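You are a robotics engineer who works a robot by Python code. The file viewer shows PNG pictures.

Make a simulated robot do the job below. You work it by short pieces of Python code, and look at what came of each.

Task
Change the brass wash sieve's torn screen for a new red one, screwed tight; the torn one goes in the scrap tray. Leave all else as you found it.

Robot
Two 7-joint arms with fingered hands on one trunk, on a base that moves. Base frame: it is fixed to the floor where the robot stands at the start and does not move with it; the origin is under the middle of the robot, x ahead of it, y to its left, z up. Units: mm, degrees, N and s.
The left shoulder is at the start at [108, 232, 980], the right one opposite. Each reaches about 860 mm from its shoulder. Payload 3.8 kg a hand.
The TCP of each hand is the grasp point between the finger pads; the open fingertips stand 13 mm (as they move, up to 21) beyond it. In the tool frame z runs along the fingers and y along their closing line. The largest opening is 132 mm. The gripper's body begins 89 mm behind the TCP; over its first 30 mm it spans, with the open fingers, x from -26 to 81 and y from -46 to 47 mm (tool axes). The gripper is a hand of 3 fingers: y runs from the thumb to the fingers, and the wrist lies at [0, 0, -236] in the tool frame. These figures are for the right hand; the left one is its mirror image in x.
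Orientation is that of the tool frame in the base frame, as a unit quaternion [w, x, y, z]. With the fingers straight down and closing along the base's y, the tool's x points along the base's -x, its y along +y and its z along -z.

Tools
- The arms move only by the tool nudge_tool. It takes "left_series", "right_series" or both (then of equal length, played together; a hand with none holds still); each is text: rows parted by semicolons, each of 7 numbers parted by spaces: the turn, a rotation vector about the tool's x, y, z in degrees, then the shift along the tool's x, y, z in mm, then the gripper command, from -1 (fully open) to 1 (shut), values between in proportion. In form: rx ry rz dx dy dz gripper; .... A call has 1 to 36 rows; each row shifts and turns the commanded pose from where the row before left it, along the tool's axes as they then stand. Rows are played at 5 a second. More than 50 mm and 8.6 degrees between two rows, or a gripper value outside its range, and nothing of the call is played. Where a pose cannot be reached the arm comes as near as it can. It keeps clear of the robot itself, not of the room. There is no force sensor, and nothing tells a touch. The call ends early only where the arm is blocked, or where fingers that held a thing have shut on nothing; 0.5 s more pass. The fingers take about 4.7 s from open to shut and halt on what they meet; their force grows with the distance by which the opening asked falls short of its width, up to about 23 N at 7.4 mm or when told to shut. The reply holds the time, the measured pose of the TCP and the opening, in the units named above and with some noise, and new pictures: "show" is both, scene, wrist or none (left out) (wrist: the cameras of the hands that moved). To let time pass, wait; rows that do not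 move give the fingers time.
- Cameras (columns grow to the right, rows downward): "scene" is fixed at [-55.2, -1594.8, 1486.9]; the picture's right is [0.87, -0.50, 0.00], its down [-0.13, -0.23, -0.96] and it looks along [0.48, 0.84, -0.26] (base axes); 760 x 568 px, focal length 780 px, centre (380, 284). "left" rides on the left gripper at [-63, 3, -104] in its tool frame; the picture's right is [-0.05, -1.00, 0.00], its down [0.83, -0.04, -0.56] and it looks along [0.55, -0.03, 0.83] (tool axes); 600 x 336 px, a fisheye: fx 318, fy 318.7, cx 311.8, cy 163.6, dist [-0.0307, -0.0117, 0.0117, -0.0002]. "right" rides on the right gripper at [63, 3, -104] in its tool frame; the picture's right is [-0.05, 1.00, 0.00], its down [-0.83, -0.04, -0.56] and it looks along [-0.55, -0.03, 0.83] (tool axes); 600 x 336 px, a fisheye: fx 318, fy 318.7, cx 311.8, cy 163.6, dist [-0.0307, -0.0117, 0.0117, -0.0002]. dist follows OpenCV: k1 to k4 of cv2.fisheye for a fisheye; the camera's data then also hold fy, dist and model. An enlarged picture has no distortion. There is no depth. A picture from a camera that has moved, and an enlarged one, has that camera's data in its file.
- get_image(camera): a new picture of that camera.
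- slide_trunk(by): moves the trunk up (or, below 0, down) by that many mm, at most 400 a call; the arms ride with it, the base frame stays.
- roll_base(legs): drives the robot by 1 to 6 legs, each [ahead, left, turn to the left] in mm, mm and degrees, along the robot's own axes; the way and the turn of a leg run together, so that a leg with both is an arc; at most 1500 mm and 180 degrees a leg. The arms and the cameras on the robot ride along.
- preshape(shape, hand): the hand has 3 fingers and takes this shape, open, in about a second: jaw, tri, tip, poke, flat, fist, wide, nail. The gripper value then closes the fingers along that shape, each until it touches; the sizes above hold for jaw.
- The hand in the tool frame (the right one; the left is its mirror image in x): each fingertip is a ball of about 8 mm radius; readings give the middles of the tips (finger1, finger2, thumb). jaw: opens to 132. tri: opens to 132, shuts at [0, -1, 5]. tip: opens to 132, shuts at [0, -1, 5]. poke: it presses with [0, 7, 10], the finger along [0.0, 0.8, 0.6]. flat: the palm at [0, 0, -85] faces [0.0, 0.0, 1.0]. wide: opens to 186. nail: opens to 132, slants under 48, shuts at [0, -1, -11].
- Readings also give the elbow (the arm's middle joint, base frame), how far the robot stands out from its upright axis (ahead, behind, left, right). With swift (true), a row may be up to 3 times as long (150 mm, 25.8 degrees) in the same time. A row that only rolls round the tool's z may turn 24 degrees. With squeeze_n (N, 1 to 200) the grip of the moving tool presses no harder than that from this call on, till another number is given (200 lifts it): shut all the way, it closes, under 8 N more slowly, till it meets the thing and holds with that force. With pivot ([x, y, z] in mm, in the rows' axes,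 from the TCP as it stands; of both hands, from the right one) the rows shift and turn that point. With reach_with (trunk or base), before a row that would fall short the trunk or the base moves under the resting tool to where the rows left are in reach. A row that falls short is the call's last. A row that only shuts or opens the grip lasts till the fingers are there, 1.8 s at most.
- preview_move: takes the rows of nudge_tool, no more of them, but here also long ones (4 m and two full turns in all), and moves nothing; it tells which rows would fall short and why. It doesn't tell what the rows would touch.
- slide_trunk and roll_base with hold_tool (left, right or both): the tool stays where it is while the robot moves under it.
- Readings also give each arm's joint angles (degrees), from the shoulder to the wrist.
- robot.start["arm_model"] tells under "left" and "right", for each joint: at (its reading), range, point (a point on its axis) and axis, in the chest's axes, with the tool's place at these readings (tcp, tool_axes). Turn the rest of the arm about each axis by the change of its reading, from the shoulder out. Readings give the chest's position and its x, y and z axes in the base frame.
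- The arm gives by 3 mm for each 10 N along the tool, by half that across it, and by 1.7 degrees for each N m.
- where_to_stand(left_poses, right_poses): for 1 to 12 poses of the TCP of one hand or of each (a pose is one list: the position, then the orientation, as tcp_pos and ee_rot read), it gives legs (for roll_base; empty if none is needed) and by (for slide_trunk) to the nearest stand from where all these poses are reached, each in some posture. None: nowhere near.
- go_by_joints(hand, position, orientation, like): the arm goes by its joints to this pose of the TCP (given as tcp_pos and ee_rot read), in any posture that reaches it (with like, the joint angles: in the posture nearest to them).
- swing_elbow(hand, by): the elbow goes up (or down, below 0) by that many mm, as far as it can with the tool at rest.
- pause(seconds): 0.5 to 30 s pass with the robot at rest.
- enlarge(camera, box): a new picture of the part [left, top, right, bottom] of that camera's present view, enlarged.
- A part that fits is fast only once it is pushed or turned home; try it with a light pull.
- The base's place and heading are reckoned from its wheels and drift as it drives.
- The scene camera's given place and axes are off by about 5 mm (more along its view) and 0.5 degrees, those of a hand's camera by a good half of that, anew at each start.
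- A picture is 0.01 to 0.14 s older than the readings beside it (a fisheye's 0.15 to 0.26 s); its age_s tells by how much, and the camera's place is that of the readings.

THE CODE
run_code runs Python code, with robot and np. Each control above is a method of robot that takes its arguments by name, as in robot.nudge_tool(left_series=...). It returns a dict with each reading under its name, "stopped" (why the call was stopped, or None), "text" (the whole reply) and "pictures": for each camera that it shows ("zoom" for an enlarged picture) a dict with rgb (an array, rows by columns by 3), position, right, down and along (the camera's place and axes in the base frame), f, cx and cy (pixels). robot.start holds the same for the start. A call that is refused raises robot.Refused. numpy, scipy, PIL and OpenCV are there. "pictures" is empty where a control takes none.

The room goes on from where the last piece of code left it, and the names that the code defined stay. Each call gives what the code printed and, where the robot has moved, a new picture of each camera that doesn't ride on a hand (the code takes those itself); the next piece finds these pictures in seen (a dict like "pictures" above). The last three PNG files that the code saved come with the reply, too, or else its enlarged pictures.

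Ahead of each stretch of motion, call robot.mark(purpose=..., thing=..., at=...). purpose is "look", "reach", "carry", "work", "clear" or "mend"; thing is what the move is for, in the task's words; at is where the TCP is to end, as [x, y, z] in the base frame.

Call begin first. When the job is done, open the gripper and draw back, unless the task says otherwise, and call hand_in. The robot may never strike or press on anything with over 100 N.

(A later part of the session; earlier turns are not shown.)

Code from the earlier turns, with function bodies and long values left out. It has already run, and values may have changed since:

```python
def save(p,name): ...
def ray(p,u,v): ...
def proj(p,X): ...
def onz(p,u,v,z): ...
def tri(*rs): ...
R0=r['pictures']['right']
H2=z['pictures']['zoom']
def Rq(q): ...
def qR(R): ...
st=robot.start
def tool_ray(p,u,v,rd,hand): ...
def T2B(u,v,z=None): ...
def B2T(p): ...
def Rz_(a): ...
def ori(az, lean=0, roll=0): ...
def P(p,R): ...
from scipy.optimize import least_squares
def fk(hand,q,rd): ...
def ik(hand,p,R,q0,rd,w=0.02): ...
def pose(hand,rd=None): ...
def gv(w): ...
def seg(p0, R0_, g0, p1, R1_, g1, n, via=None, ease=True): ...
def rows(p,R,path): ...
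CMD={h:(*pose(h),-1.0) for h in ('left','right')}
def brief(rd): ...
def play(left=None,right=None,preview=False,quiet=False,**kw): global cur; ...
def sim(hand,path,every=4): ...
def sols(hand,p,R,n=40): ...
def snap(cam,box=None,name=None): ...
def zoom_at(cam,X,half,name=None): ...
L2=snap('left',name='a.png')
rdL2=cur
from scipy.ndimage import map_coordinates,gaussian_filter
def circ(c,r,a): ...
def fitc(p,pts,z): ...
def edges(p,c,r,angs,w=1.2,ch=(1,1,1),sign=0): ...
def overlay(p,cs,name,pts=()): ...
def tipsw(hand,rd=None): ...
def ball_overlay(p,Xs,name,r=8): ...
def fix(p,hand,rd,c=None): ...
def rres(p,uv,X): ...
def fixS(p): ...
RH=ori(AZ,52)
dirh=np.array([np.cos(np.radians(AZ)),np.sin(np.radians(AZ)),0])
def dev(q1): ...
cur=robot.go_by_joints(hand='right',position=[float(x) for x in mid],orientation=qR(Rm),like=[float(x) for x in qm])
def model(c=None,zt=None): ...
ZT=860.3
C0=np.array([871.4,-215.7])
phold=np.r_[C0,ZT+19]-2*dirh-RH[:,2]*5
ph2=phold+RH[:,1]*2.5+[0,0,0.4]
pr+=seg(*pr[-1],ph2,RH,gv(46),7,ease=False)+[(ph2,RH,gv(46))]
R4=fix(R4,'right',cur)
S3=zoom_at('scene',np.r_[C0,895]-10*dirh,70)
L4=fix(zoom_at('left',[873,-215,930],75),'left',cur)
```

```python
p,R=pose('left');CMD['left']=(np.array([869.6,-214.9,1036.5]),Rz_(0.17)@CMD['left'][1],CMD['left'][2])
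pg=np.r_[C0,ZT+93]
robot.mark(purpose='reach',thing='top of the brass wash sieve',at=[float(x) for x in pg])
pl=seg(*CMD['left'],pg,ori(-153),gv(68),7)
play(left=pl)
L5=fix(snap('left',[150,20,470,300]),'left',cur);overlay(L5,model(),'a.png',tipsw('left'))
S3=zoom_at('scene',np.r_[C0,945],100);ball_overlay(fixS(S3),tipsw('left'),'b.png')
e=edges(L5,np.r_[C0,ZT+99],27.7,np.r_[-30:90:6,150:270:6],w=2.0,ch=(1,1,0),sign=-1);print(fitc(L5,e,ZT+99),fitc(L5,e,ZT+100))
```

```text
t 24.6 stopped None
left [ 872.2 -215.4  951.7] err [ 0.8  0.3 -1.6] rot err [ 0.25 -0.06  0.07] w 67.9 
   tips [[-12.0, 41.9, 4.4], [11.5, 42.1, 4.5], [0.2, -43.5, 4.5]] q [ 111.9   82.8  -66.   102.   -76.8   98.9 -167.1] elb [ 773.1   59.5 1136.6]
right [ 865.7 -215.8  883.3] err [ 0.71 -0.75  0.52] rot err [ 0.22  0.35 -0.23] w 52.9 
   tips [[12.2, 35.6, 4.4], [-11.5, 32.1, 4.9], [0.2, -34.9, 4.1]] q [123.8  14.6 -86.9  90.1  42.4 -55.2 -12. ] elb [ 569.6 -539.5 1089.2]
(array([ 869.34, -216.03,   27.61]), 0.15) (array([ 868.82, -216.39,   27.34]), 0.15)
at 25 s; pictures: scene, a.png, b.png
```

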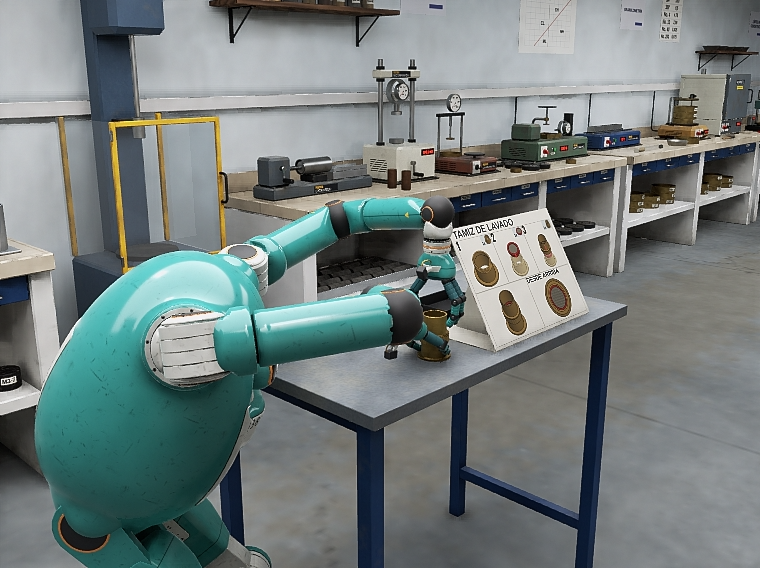

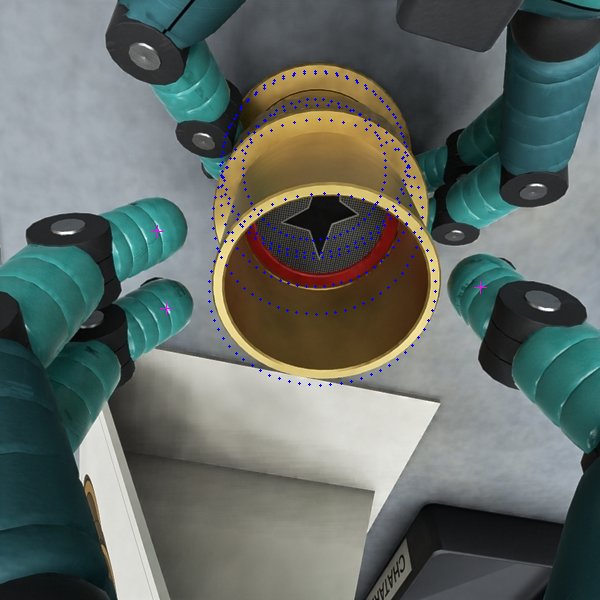

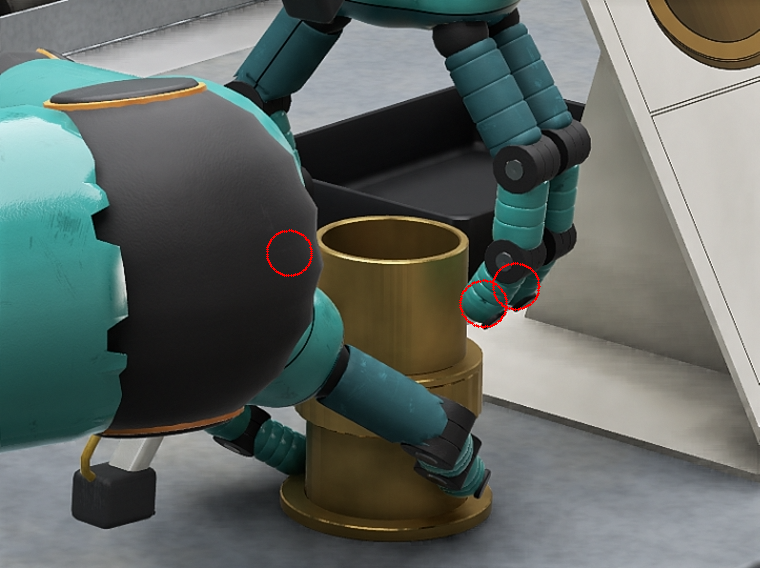

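```python
def rimfit(zr,r=27.7,c=None,name=None,w=2.5):
    c=C0 if c is None else c
    L=fix(snap('left',[150,20,470,300]),'left',cur);R=pose('left')[1];a0=np.degrees(np.arctan2(R[1,0],R[0,0]))
    e=edges(L,np.r_[c,zr],r,a0+np.r_[-78:79:4],w=w,ch=(1,0.3,-1.3),sign=-1)
    X=np.array([onz(L,u,v,zr)[:2] for u,v in e])
    s=least_squares(lambda x:np.linalg.norm(X-x,axis=1)-r,c,loss='soft_l1',f_scale=0.2)
    if name: overlay(L,[(np.r_[s.x,zr],r)],name,tipsw('left'))
    return s.x,round(float(np.median(abs(s.fun))),2),L
print(rimfit(ZT+99)[:2])
C0=np.array([869.7,-216.0])
pg=np.r_[C0-[0.4,0.1],ZT+94.5]
pl=seg(*CMD['left'],pg,ori(-153),gv(58),2,ease=False);pl+=seg(*pl[-1],pg,ori(-153),gv(43),4,ease=False)
play(left=pl)
c,e,L6=rimfit(ZT+99,name='a.png');print(c,e)
R5=snap('right',[180,60,450,290],'b.png')
SB=[400,285,470,367];S5=snap('scene',SB,'c.png')
```

```text
(array([ 868.86, -216.11]), 0.05)
t 26.4 stopped None
left [ 869.6 -216.3  953.6] err [ 0.3 -0.2 -1.2] rot err [0.22 0.05 0.18] w 47.8 
   tips [[-11.9, 30.9, 4.6], [11.8, 31.7, 5.0], [0.6, -32.8, 3.6]] q [ 113.    83.   -67.3  102.4  -76.2   98.5 -166.7] elb [ 773.2   61.1 1140.9]
right [ 865.7 -215.8  883.3] err [ 0.71 -0.75  0.52] rot err [ 0.22  0.35 -0.23] w 52.9 
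   tips [[12.2, 35.6, 4.4], [-11.5, 32.1, 4.9], [0.2, -34.9, 4.1]] q [123.7  14.6 -87.   90.1  42.3 -55.2 -12. ] elb [ 569.6 -539.5 1089.2]
[ 868.9  -216.11] 0.07
at 26 s; pictures: scene, a.png, b.png, c.png
```

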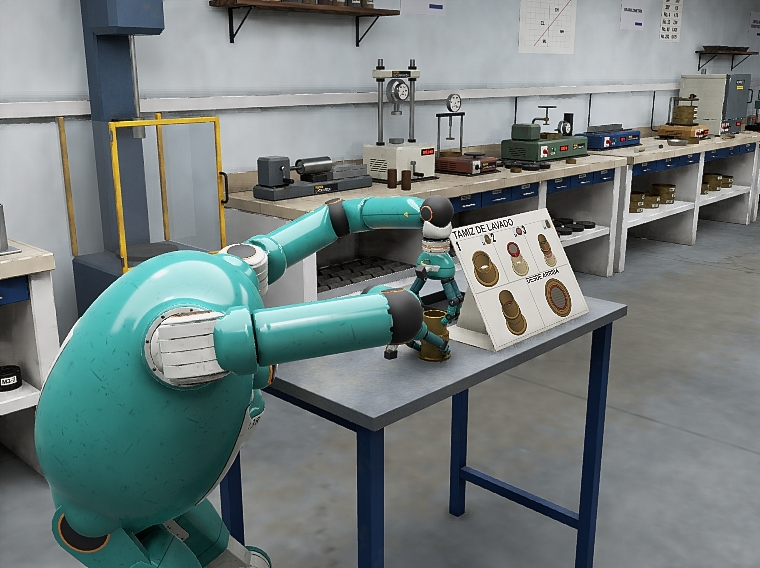

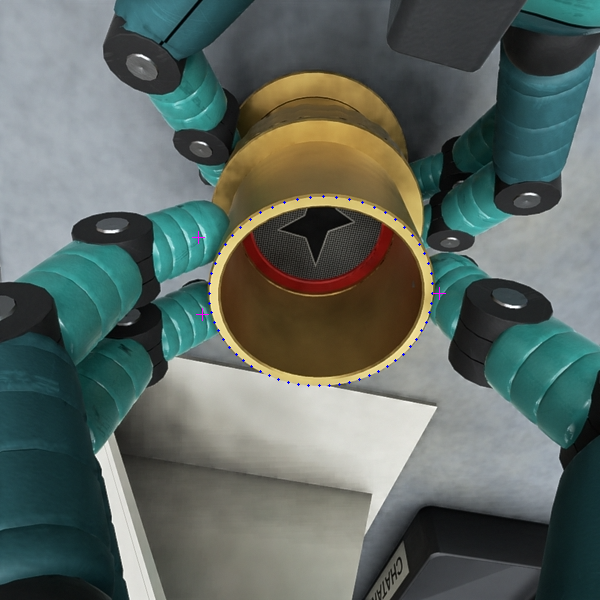

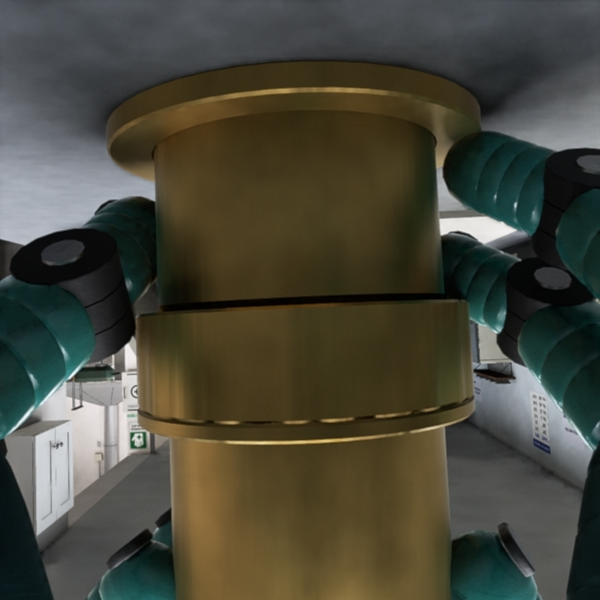

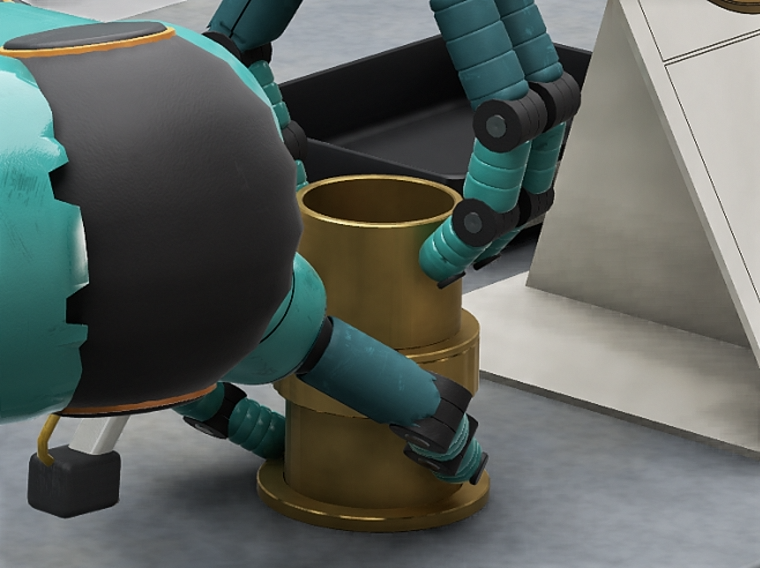

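```python
robot.mark(purpose='work',thing='unscrew the top of the brass wash sieve',at=[float(x) for x in pg])
GL=gv(36);GR=gv(41)
AZL=-153.
def turn(a1,dz,g,step=15,c=None,ramp=True):
    p0=CMD['left'][0];p1=p0+[0,0,dz]
    if c is not None: p1[:2]=c
    n=max(1,int(np.ceil(abs(a1-AZL)/step)))
    return [(p0+(p1-p0)*i/n,ori(AZL+(a1-AZL)*i/n),g) for i in range(1,n+1)]
pl=[(pg,ori(AZL),GL)]+turn(-93,0.4,GL,7.5)
play(left=pl,right=[(ph2,RH,GR)]*len(pl));AZL=-93.
c,e,L7=rimfit(ZT+99.3,name='a.png');print(c,e)
R6=snap('right',[180,60,450,290],'b.png')
S6=snap('scene',SB,'c.png')
```

```text
t 29.2 stopped None
left [ 869.4 -216.4  954.6] err [ 0.1 -0.3 -0.6] rot err [ 0.17  0.16 -0.32] w 47.1 
   tips [[-12.0, 29.8, 4.7], [11.8, 31.7, 5.0], [-0.3, -32.0, 4.2]] q [ 115.7   83.6  -70.5  102.6  -75.3   97.4 -107.5] elb [ 766.4   60.9 1146.7]
right [ 866.4 -216.   882.3] err [ 1.41 -0.95 -0.48] rot err [0.26 0.1  0.03] w 52.9 
   tips [[12.2, 35.6, 4.4], [-11.5, 32.1, 4.9], [0.2, -34.9, 4.1]] q [123.8  14.7 -86.9  90.2  42.4 -55.2 -12.1] elb [ 570.3 -541.8 1088.5]
[ 870.42 -214.32] 0.07
at 29 s; pictures: scene, a.png, b.png, c.png
```

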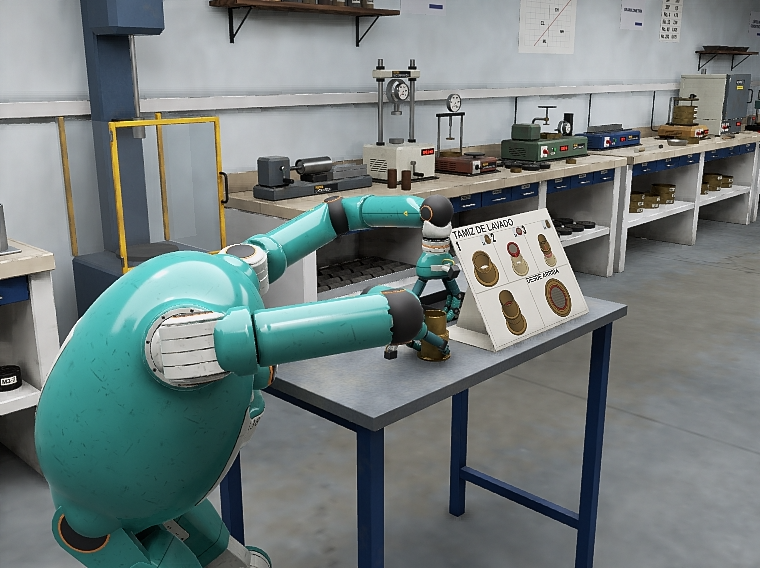

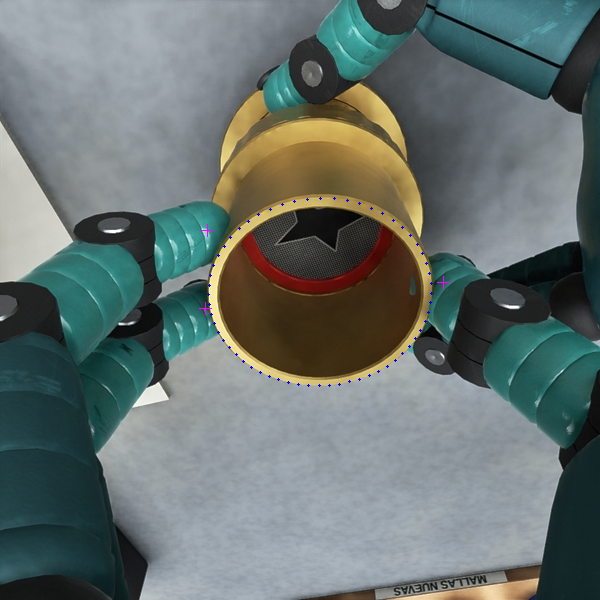

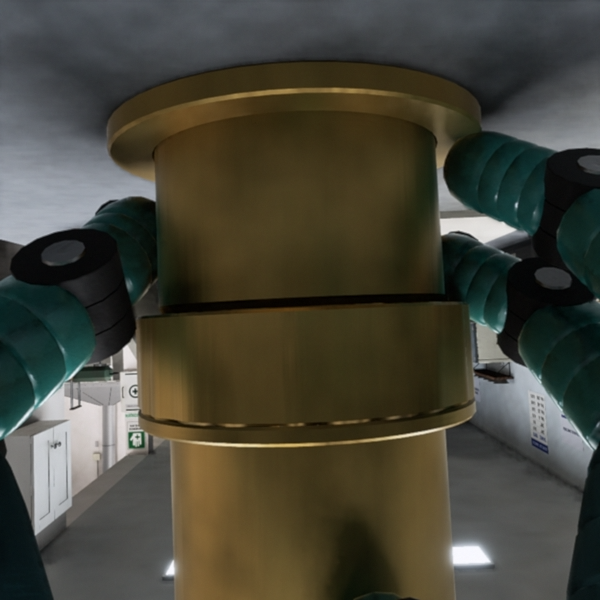

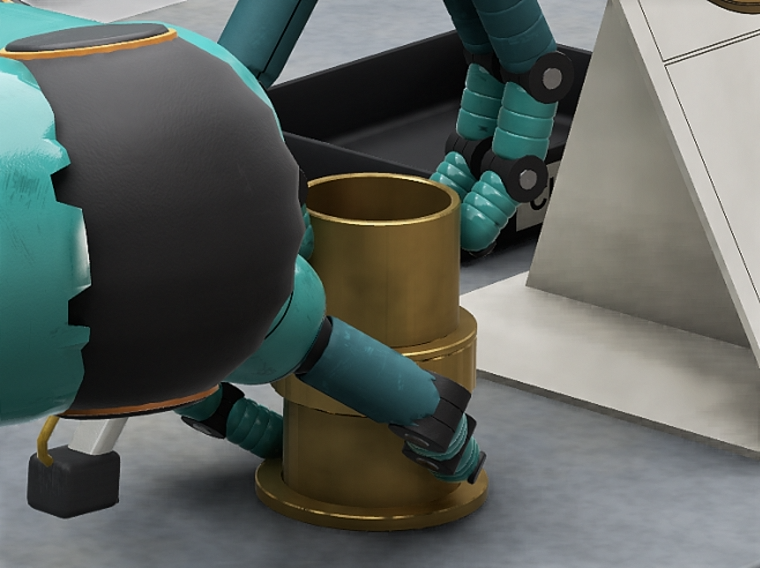

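```python
RB=[180,60,450,290]
def gap(p):
    # rows of the flange's edge, the collar's lower edge and its upper edge, in the middle columns
    g=p['rgb'][:,290:320].astype(float).sum(2).mean(1);g=gaussian_filter(g,1);d=np.gradient(g)
    def pk(s,a,b):
        k=a+np.argmax(s[a:b]);return k+0.5*(s[k-1]-s[k+1])/(s[k-1]-2*s[k]+s[k+1])
    return round(pk(g,75,105),1),round(pk(g,430,560),1)
print(gap(R5),gap(R6))
play(left=turn(80,1.6,GL,16));AZL=80.
c,e,L8=rimfit(ZT+101,name='a.png');print(c,e);rdL8=cur
R7=snap('right',RB,'b.png');print(gap(R7))
S7=snap('scene',[390,260,480,367],'c.png')
```

```text
(np.float64(89.5), np.float64(441.6)) (np.float64(90.1), np.float64(444.4))
t 31.9 stopped None
left [ 868.8 -213.8  956.8] err [-0.5  2.3  0. ] rot err [-0.1  -0.24  0.34] w 46.6 
   tips [[-11.7, 31.2, 5.6], [11.8, 31.7, 5.0], [-0.3, -32.0, 4.2]] q [122.6  84.7 -79.5 102.8 -73.3  94.   65.2] elb [ 765.9   64.6 1165.1]
right [ 866.4 -216.   882.5] err [ 1.41 -0.95 -0.28] rot err [ 0.3   0.16 -0.09] w 52.9 
   tips [[12.9, 37.2, 5.2], [-11.5, 32.1, 4.9], [0.2, -34.9, 4.1]] q [123.9  14.7 -86.9  90.3  42.4 -55.3 -12. ] elb [ 570.3 -541.8 1088.5]
[ 870.5  -214.24] 1.14
(np.float64(88.7), np.float64(450.1))
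at 32 s; pictures: scene, a.png, b.png, c.png
```

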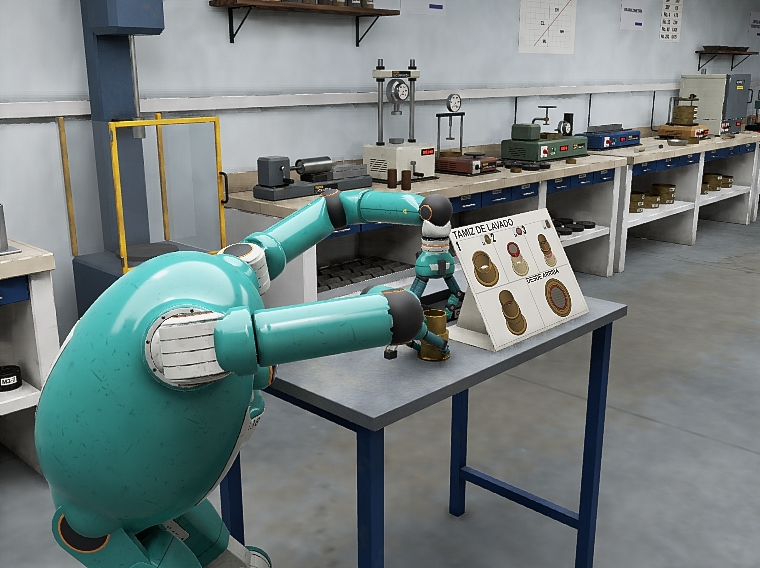

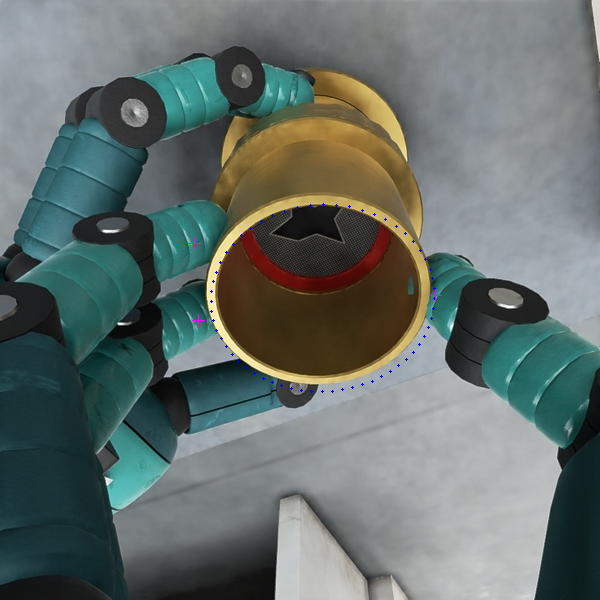

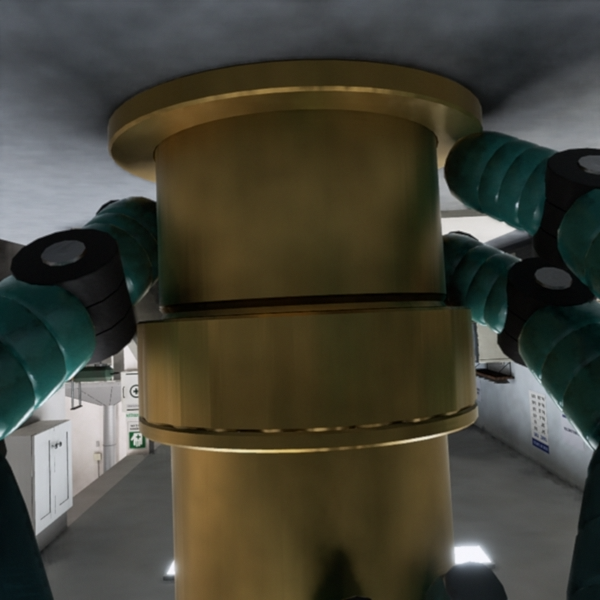

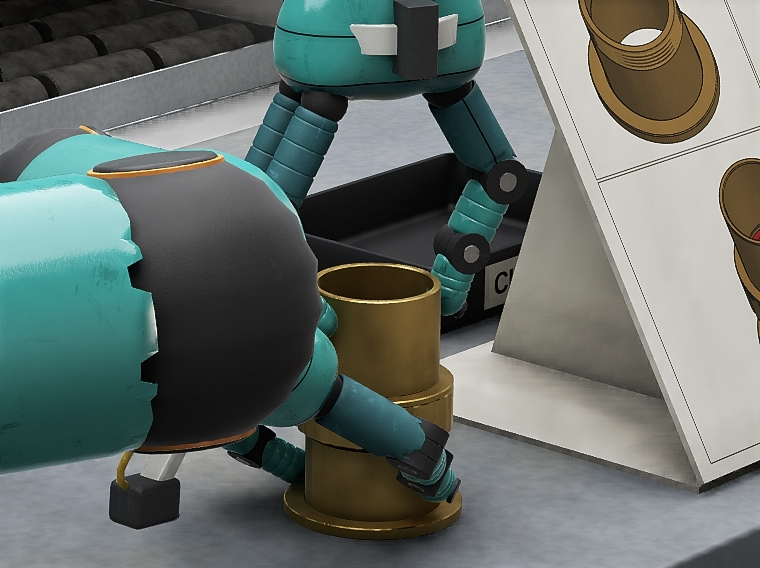

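```python
for (u,v,x) in [(112,225,-19),(0,308,-20),(504,298,-8)]:
    o,d=tool_ray(L8,u,v,rdL8,'left');print(o,o+d*(x-o[0])/d[0])
def hgt(p,v,r,u=305):
    q=fix(p,'right',cur);o,d=ray(q,u,v);s=((np.r_[C0,0]-o)@dirh-r)/(d@dirh);return (o+s*d)[2]
def rise(p):
    a,b=gap(p);return round(hgt(p,b,33)-hgt(p,a,37.5),2)
print([rise(p) for p in(R5,R6,R7)])
snap('left',[60,120,300,336],'a.png');
```

```text
[ -67.92    5.97 -106.38] [-19.    47.94  -1.83]
[ -67.92    5.97 -106.38] [-20.    54.5  -38.23]
[ -67.92    5.97 -106.38] [ -8.   -44.01  -8.57]
[np.float64(53.68), np.float64(53.89), np.float64(54.92)]
at 32 s; pictures: a.png
```

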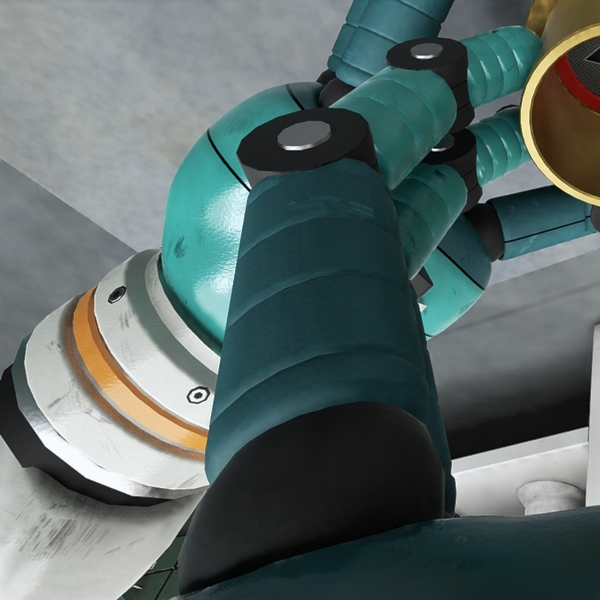

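```python
# camera poses tied to the TCP
CT={}
for h,p_,rd in(('left',L2,rdL2),('right',R0,st)):
    q=fix(p_,h,rd);t,R=pose(h,rd);CT[h]=(R.T@(q['position']-t),{k:R.T@q[k] for k in('right','down','along')})
fix0=fix
def fix(p,hand,rd=None,c=None,tp=None):
    t,R=tp if tp is not None else pose(hand,rd);q=dict(p);q['position']=t+R@CT[hand][0]
    for k,v in CT[hand][1].items(): q[k]=R@v
    return q
CC=np.array([869.2,-215.6]);GO=gv(62)
def rewind(a0,a1,z1):
    p0=CMD['left'][0];p1=np.r_[CC,z1];n=int(np.ceil(abs(a1-a0)/22));out=[(p0,ori(a0),GO)]
    for i in range(1,n+1):
        a=a0+(a1-a0)*i/n;b=max(0,np.cos(np.radians(np.clip((a+73)/80*90,-90,90))))
        out.append((p0+(p1-p0)*i/n+b*(2*dirh+[0,0,7]),ori(a),GO))
    return out+[(p1,ori(a1),GL)]
def stroke(p0,a0,a1,dz,step=18):
    n=int(np.ceil(abs(a1-a0)/step));return [(p0+[0,0,dz*i/n],ori(a0+(a1-a0)*i/n),GL) for i in range(1,n+1)]
pl=rewind(80,-154,ZT+96.2)
play(left=pl);AZL=-154
print(rise(snap('right',RB)))
pl=stroke(CMD['left'][0],-154,80,1.4);pl+=[(pl[-1][0]+[0,0,1.5],ori(80),GL)]
play(left=pl);AZL=80
R8=snap('right',RB,'b.png');print(gap(R8),rise(R8))
snap('left',[150,20,470,300],'a.png');S7=snap('scene',SB,'c.png')
```

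```text
Traceback (most recent call last):
  File "code30", line 21, in <module>
    play(left=pl);AZL=-154
    ~~~~^^^^^^^^^
  File "code10", line 52, in play
    cur=robot.nudge_tool(**a,**kw)
Refused: row 6 steps farther than a row can; nothing moved
at 32 s; pictures: scene
```

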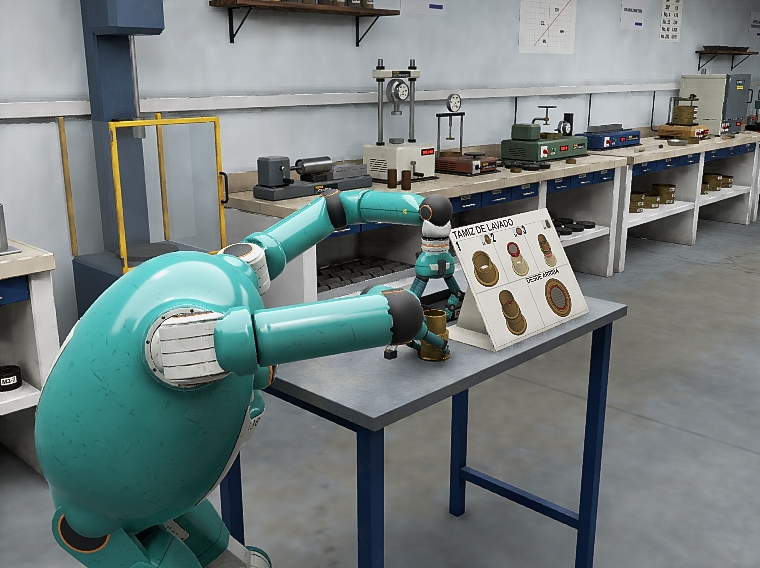

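```python
def rewind(a0,a1,z1):
    p0=CMD['left'][0];p1=np.r_[CC,z1];n=int(np.ceil(abs(a1-a0)/22));out=[(p0,ori(a0),GO)]
    for i in range(1,n+1):
        a=a0+(a1-a0)*i/n;b=np.interp(a,[min(a0,a1),-88,-58,20],[0,1,1,0])
        out.append((p0+(p1-p0)*i/n+b*(2*dirh+[0,0,4]),ori(a),GO))
    return out+[(p1,ori(a1),GL)]
pl=rewind(80,-154,ZT+96.2)
play(left=pl);AZL=-154
print(rise(snap('right',RB)))
pl=stroke(CMD['left'][0],-154,80,1.4);pl+=[(pl[-1][0]+[0,0,1.5],ori(80),GL)]
play(left=pl);AZL=80
R8=snap('right',RB,'b.png');print(gap(R8),rise(R8))
snap('left',[150,20,470,300],'a.png');S7=snap('scene',SB,'c.png')
```

```text
t 36.5 stopped None
left [ 869.2 -214.2  955.8] err [ 0.   1.4 -0.7] rot err [-0.09 -0.14  0.02] w 48.0 
   tips [[-11.7, 31.2, 5.6], [11.8, 31.7, 5.0], [0.0, -33.2, 4.5]] q [ 113.4   83.4  -66.9  102.8  -76.    98.8 -167.8] elb [ 771.1   63.7 1144.9]
right [ 866.3 -216.   882.3] err [ 1.31 -0.95 -0.48] rot err [ 0.3   0.16 -0.09] w 52.8 
   tips [[12.9, 37.2, 5.2], [-11.5, 32.1, 4.9], [0.2, -34.9, 4.1]] q [123.9  14.7 -86.9  90.2  42.4 -55.3 -12. ] elb [ 574.9 -536.5 1087.7]
54.47
t 39.7 stopped None
left [ 868.5 -215.2  959.3] err [-0.7  0.4 -0.1] rot err [0.5  0.12 0.18] w 47.3 
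   tips [[-11.7, 31.2, 5.6], [11.8, 31.7, 5.0], [0.0, -33.2, 4.5]] q [123.4  84.4 -80.2 102.3 -72.9  94.7  64.8] elb [ 767.4   61.5 1166.6]
right [ 867.2 -214.9  884.3] err [2.21 0.15 1.52] rot err [ 0.22  0.35 -0.23] w 52.8 
   tips [[12.9, 37.2, 5.2], [-11.5, 32.1, 4.9], [0.2, -34.9, 4.1]] q [123.8  14.7 -86.9  90.3  42.4 -55.3 -11.9] elb [ 570.5 -537.5 1090.8]
(np.float64(89.0), np.float64(459.2)) 55.12
at 40 s; pictures: scene, b.png, a.png, c.png
```

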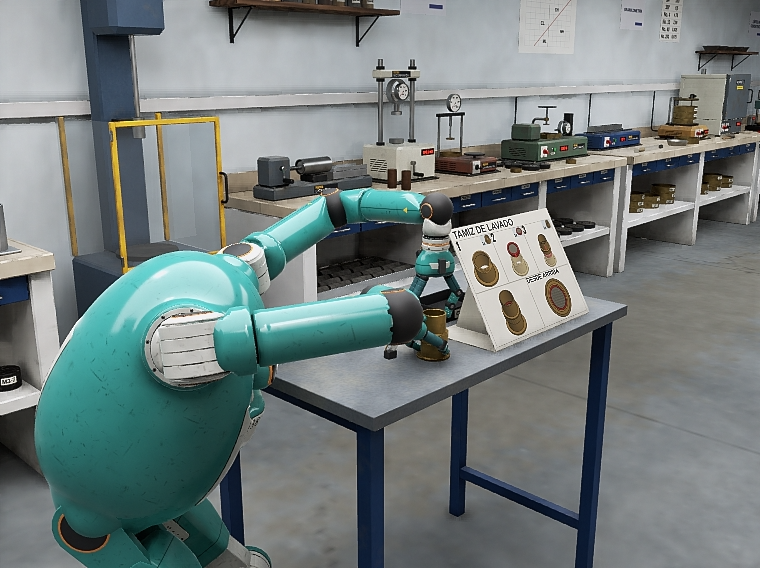

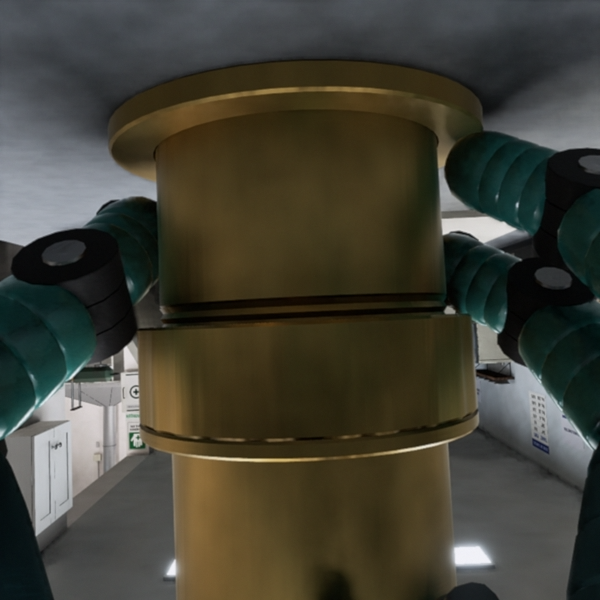

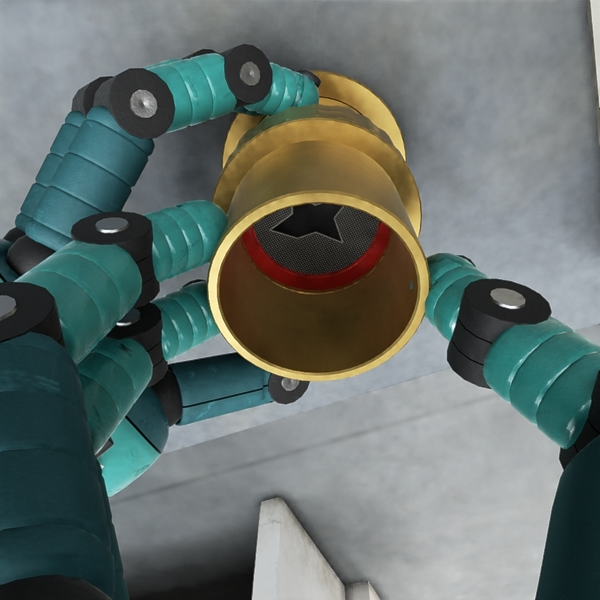

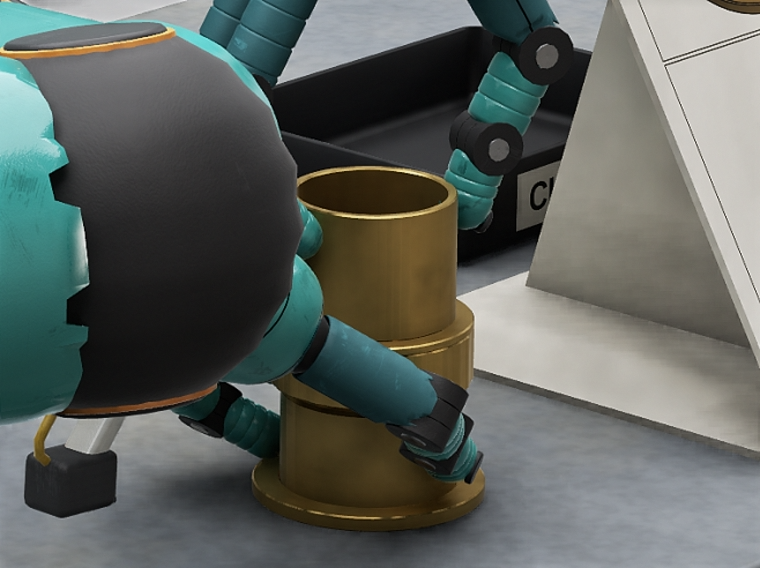

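```python
def gp(name=None):
    a,b=gap(snap('right',RB,name));return round(b-a,1)
def unscrew(z):
    play(left=rewind(80,-154,z),quiet=True);g0=gp()
    if cur['stopped']: return
    pl=stroke(CMD['left'][0],-154,80,1.4);pl+=[(pl[-1][0]+[0,0,1.3],ori(80),GL)]
    play(left=pl);print('gap',g0,gp('b.png'))
    snap('left',[150,20,470,300],'a.png');snap('scene',SB,'c.png')
unscrew(ZT+97.5)
```

```text
t 47.4 stopped None
left [ 869.  -214.7  959.4] err [-0.2  0.9 -1.1] rot err [0.25 0.06 0.18] w 46.9 
   tips [[-11.4, 30.2, 5.1], [11.8, 31.7, 5.0], [0.0, -32.1, 3.9]] q [122.4  84.5 -78.7 102.5 -73.2  95.   65. ] elb [ 766.1   62.6 1160.4]
right [ 867.3 -215.   884.3] err [2.31 0.05 1.52] rot err [ 0.39  0.27 -0.03] w 52.8 
   tips [[12.9, 37.2, 5.2], [-11.5, 32.1, 4.9], [0.2, -34.9, 4.1]] q [123.8  14.7 -86.9  90.3  42.4 -55.3 -11.9] elb [ 572.2 -539.4 1090.1]
gap 370.0 378.8
at 47 s; pictures: scene, b.png, a.png, c.png
```

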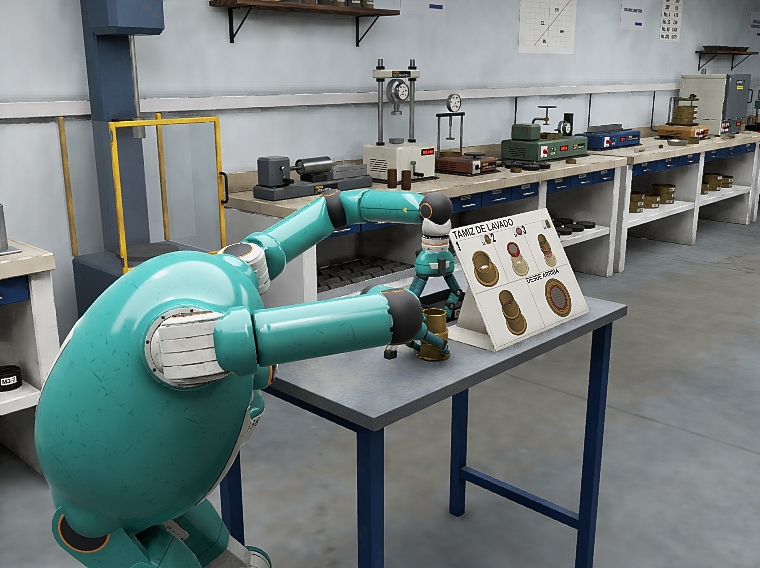

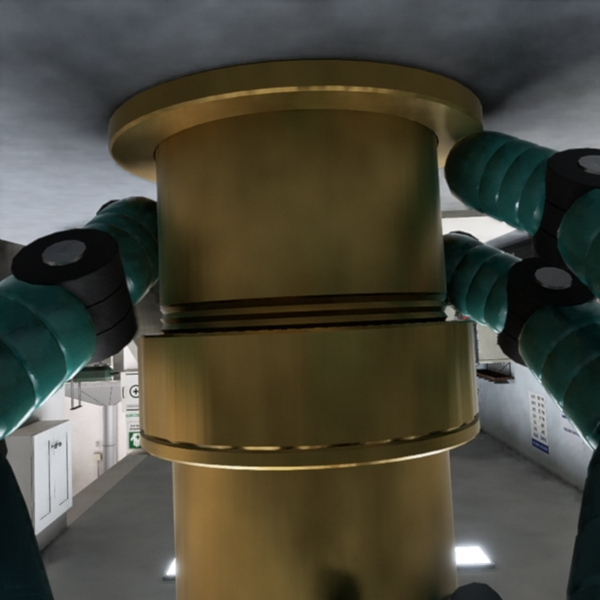

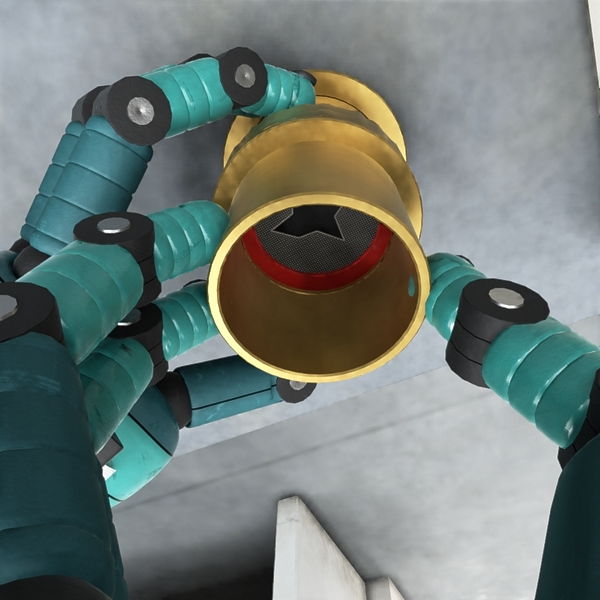

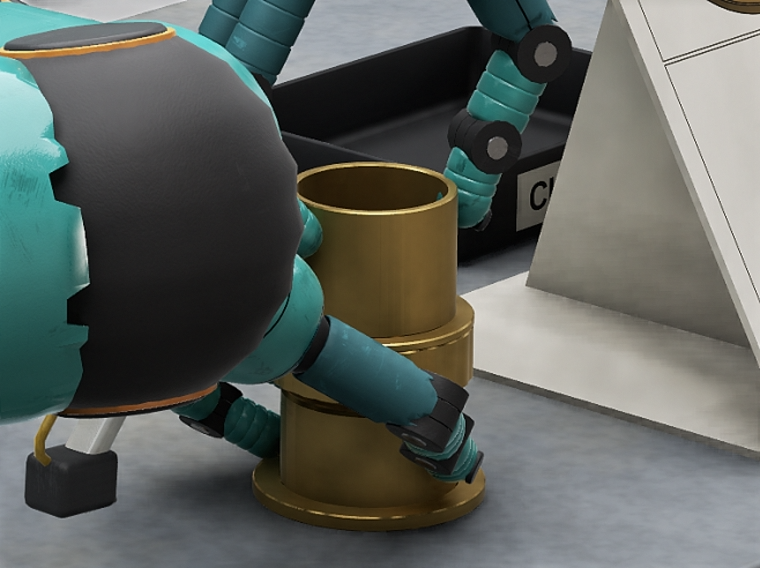

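```python
play(left=[(CMD['left'][0]+[0,0,2],ori(80),GL)]);print(gp('b.png'));snap('scene',SB,'c.png');
```

```text
t 47.9 stopped None
left [ 868.9 -214.9  959.7] err [-0.3  0.7 -2.8] rot err [ 0.15 -0.18  0.02] w 46.9 
   tips [[-11.8, 31.3, 4.6], [11.8, 31.7, 5.0], [0.0, -32.1, 3.9]] q [122.4  84.5 -78.7 102.5 -73.2  95.1  64.9] elb [ 766.1   62.6 1160.4]
right [ 867.4 -215.2  884.5] err [ 2.41 -0.15  1.72] rot err [ 0.28  0.26 -0.08] w 52.8 
   tips [[12.9, 37.2, 5.2], [-11.5, 32.1, 4.9], [0.2, -34.9, 4.1]] q [123.9  14.7 -86.9  90.3  42.4 -55.4 -11.9] elb [ 572.2 -539.4 1090.1]
379.4
at 48 s; pictures: scene, b.png, c.png
```

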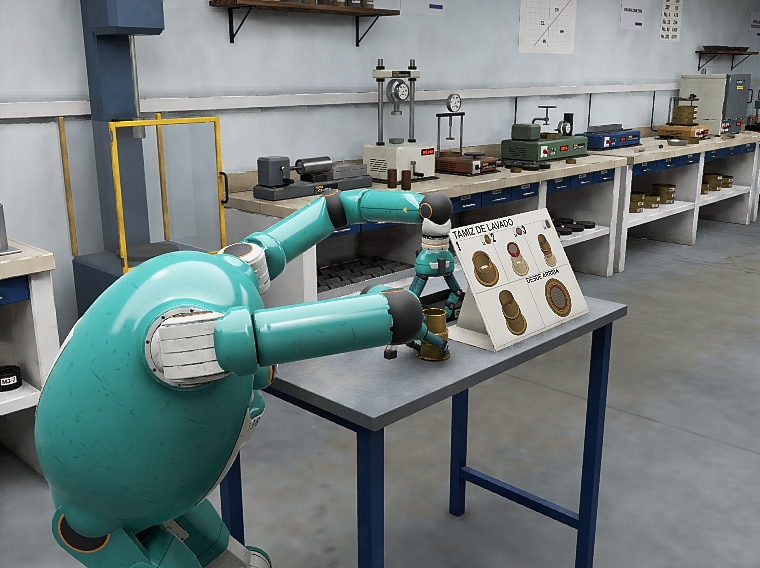

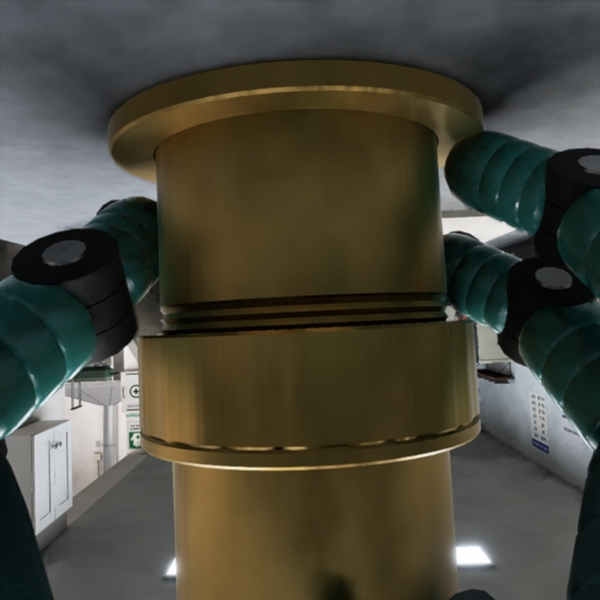

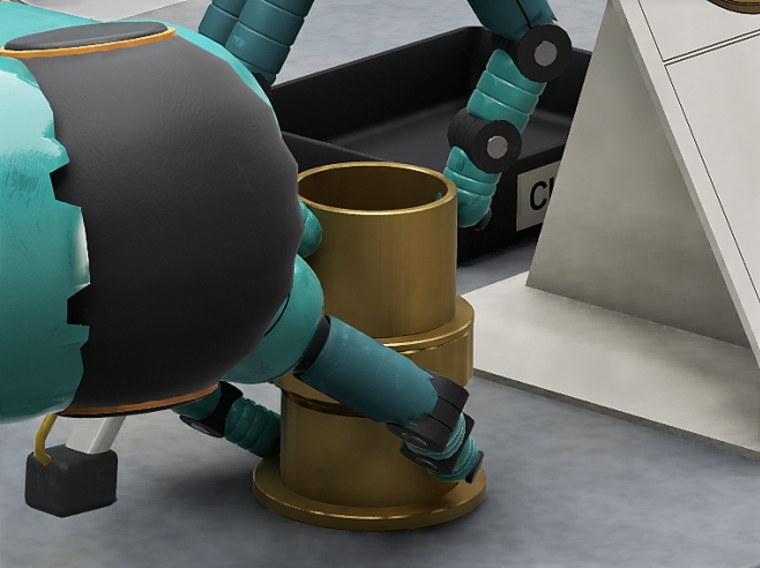

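```python
def rewind(a0,a1,z1):
    p0=CMD['left'][0];p1=np.r_[CC,z1];n=int(np.ceil(abs(a1-a0)/22));out=[(p0,ori(a0),GO)];prev=p0
    for i in range(1,n+1):
        a=a0+(a1-a0)*i/n;b=np.interp(a,[min(a0,a1),-88,-58,20],[0,1,1,0])
        p=p0+(p1-p0)*i/n+b*(2*dirh+[0,0,2.5]);d=p-prev
        if np.linalg.norm(d)>1.8: p=prev+d*1.8/np.linalg.norm(d)
        out.append((p,ori(a),GO));prev=p
    return out+[(prev,ori(a1),GL)]
def unscrew(z):
    play(left=rewind(80,-154,z),quiet=True);g0=gp();print(pose('left')[0])
    if cur['stopped']: return
    play(left=stroke(CMD['left'][0],-154,80,4.0));print('gap',g0,gp('b.png'))
    snap('left',[150,20,470,300],'a.png');snap('scene',SB,'c.png')
unscrew(ZT+98.5)
```

```text
[ 867.8 -216.3  959.1]
t 55.6 stopped None
left [ 870.  -214.6  963.1] err [0.8 1.  0.3] rot err [ 0.23 -0.1   0.43] w 47.1 
   tips [[-11.8, 31.3, 4.6], [12.2, 32.0, 4.6], [0.0, -32.1, 3.9]] q [123.   84.5 -79.2 102.4 -73.1  95.   65.3] elb [ 760.5   63.2 1163.7]
right [ 867.5 -215.   884.5] err [2.51 0.05 1.72] rot err [0.26 0.1  0.03] w 52.7 
   tips [[11.7, 35.3, 5.6], [-11.5, 32.1, 4.9], [0.5, -37.0, 4.0]] q [123.9  14.7 -86.9  90.3  42.3 -55.4 -11.9] elb [ 571.2 -540.  1091.2]
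gap 378.3 387.2
at 56 s; pictures: scene, b.png, a.png, c.png
```

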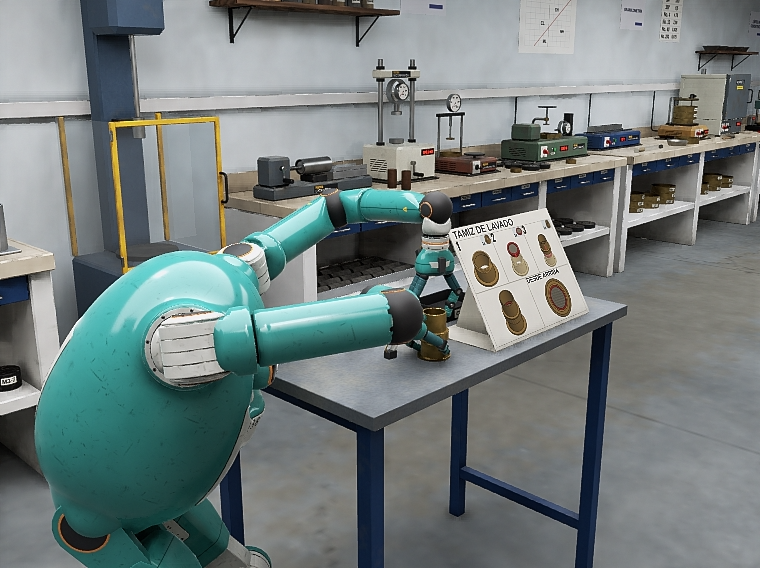

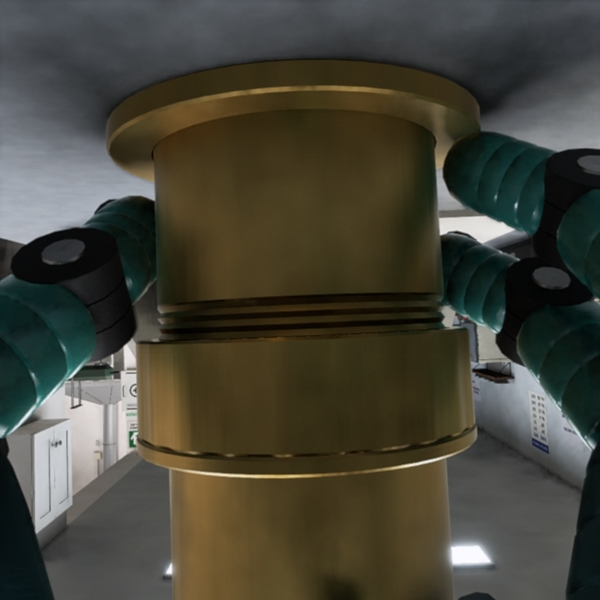

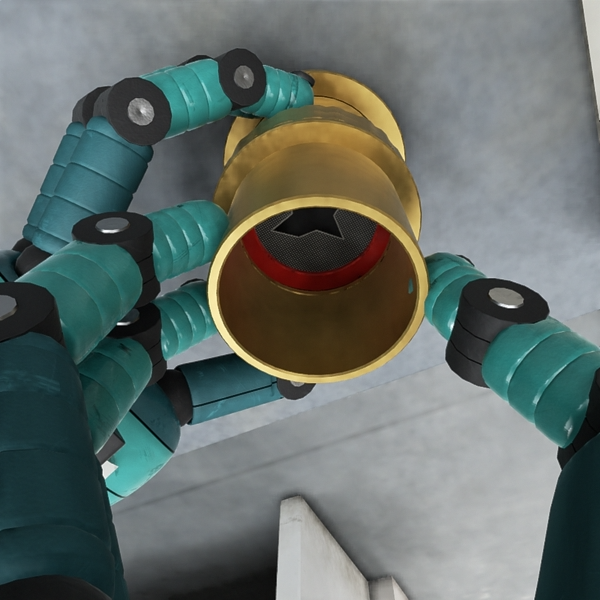

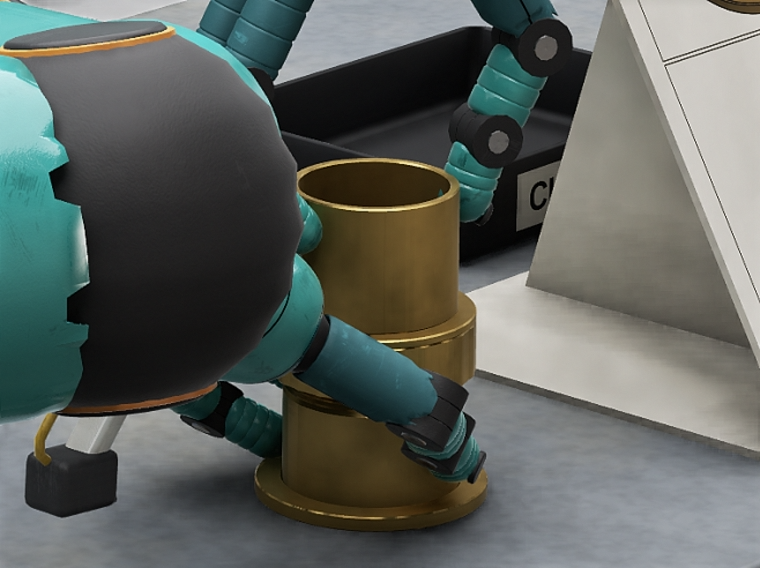

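```python
unscrew(ZT+99.8)
```

```text
[ 867.8 -215.4  960.4]
t 63.2 stopped None
left [ 868.3 -216.2  964.5] err [-0.9 -0.6  0.4] rot err [ 0.22 -0.26  0.18] w 46.9 
   tips [[-11.8, 31.3, 4.6], [11.7, 30.5, 4.9], [0.0, -32.1, 3.9]] q [123.9  84.5 -80.  102.5 -72.8  94.8  65.1] elb [ 764.8   60.2 1169.1]
right [ 867.6 -215.   884.2] err [2.61 0.05 1.42] rot err [ 0.18  0.24 -0.13] w 52.7 
   tips [[11.7, 35.3, 5.6], [-11.5, 32.1, 4.9], [0.5, -37.0, 4.0]] q [123.8  14.6 -87.   90.1  42.3 -55.3 -11.9] elb [ 571.2 -540.  1091.2]
gap 386.9 410.9
at 63 s; pictures: scene, b.png, a.png, c.png
```

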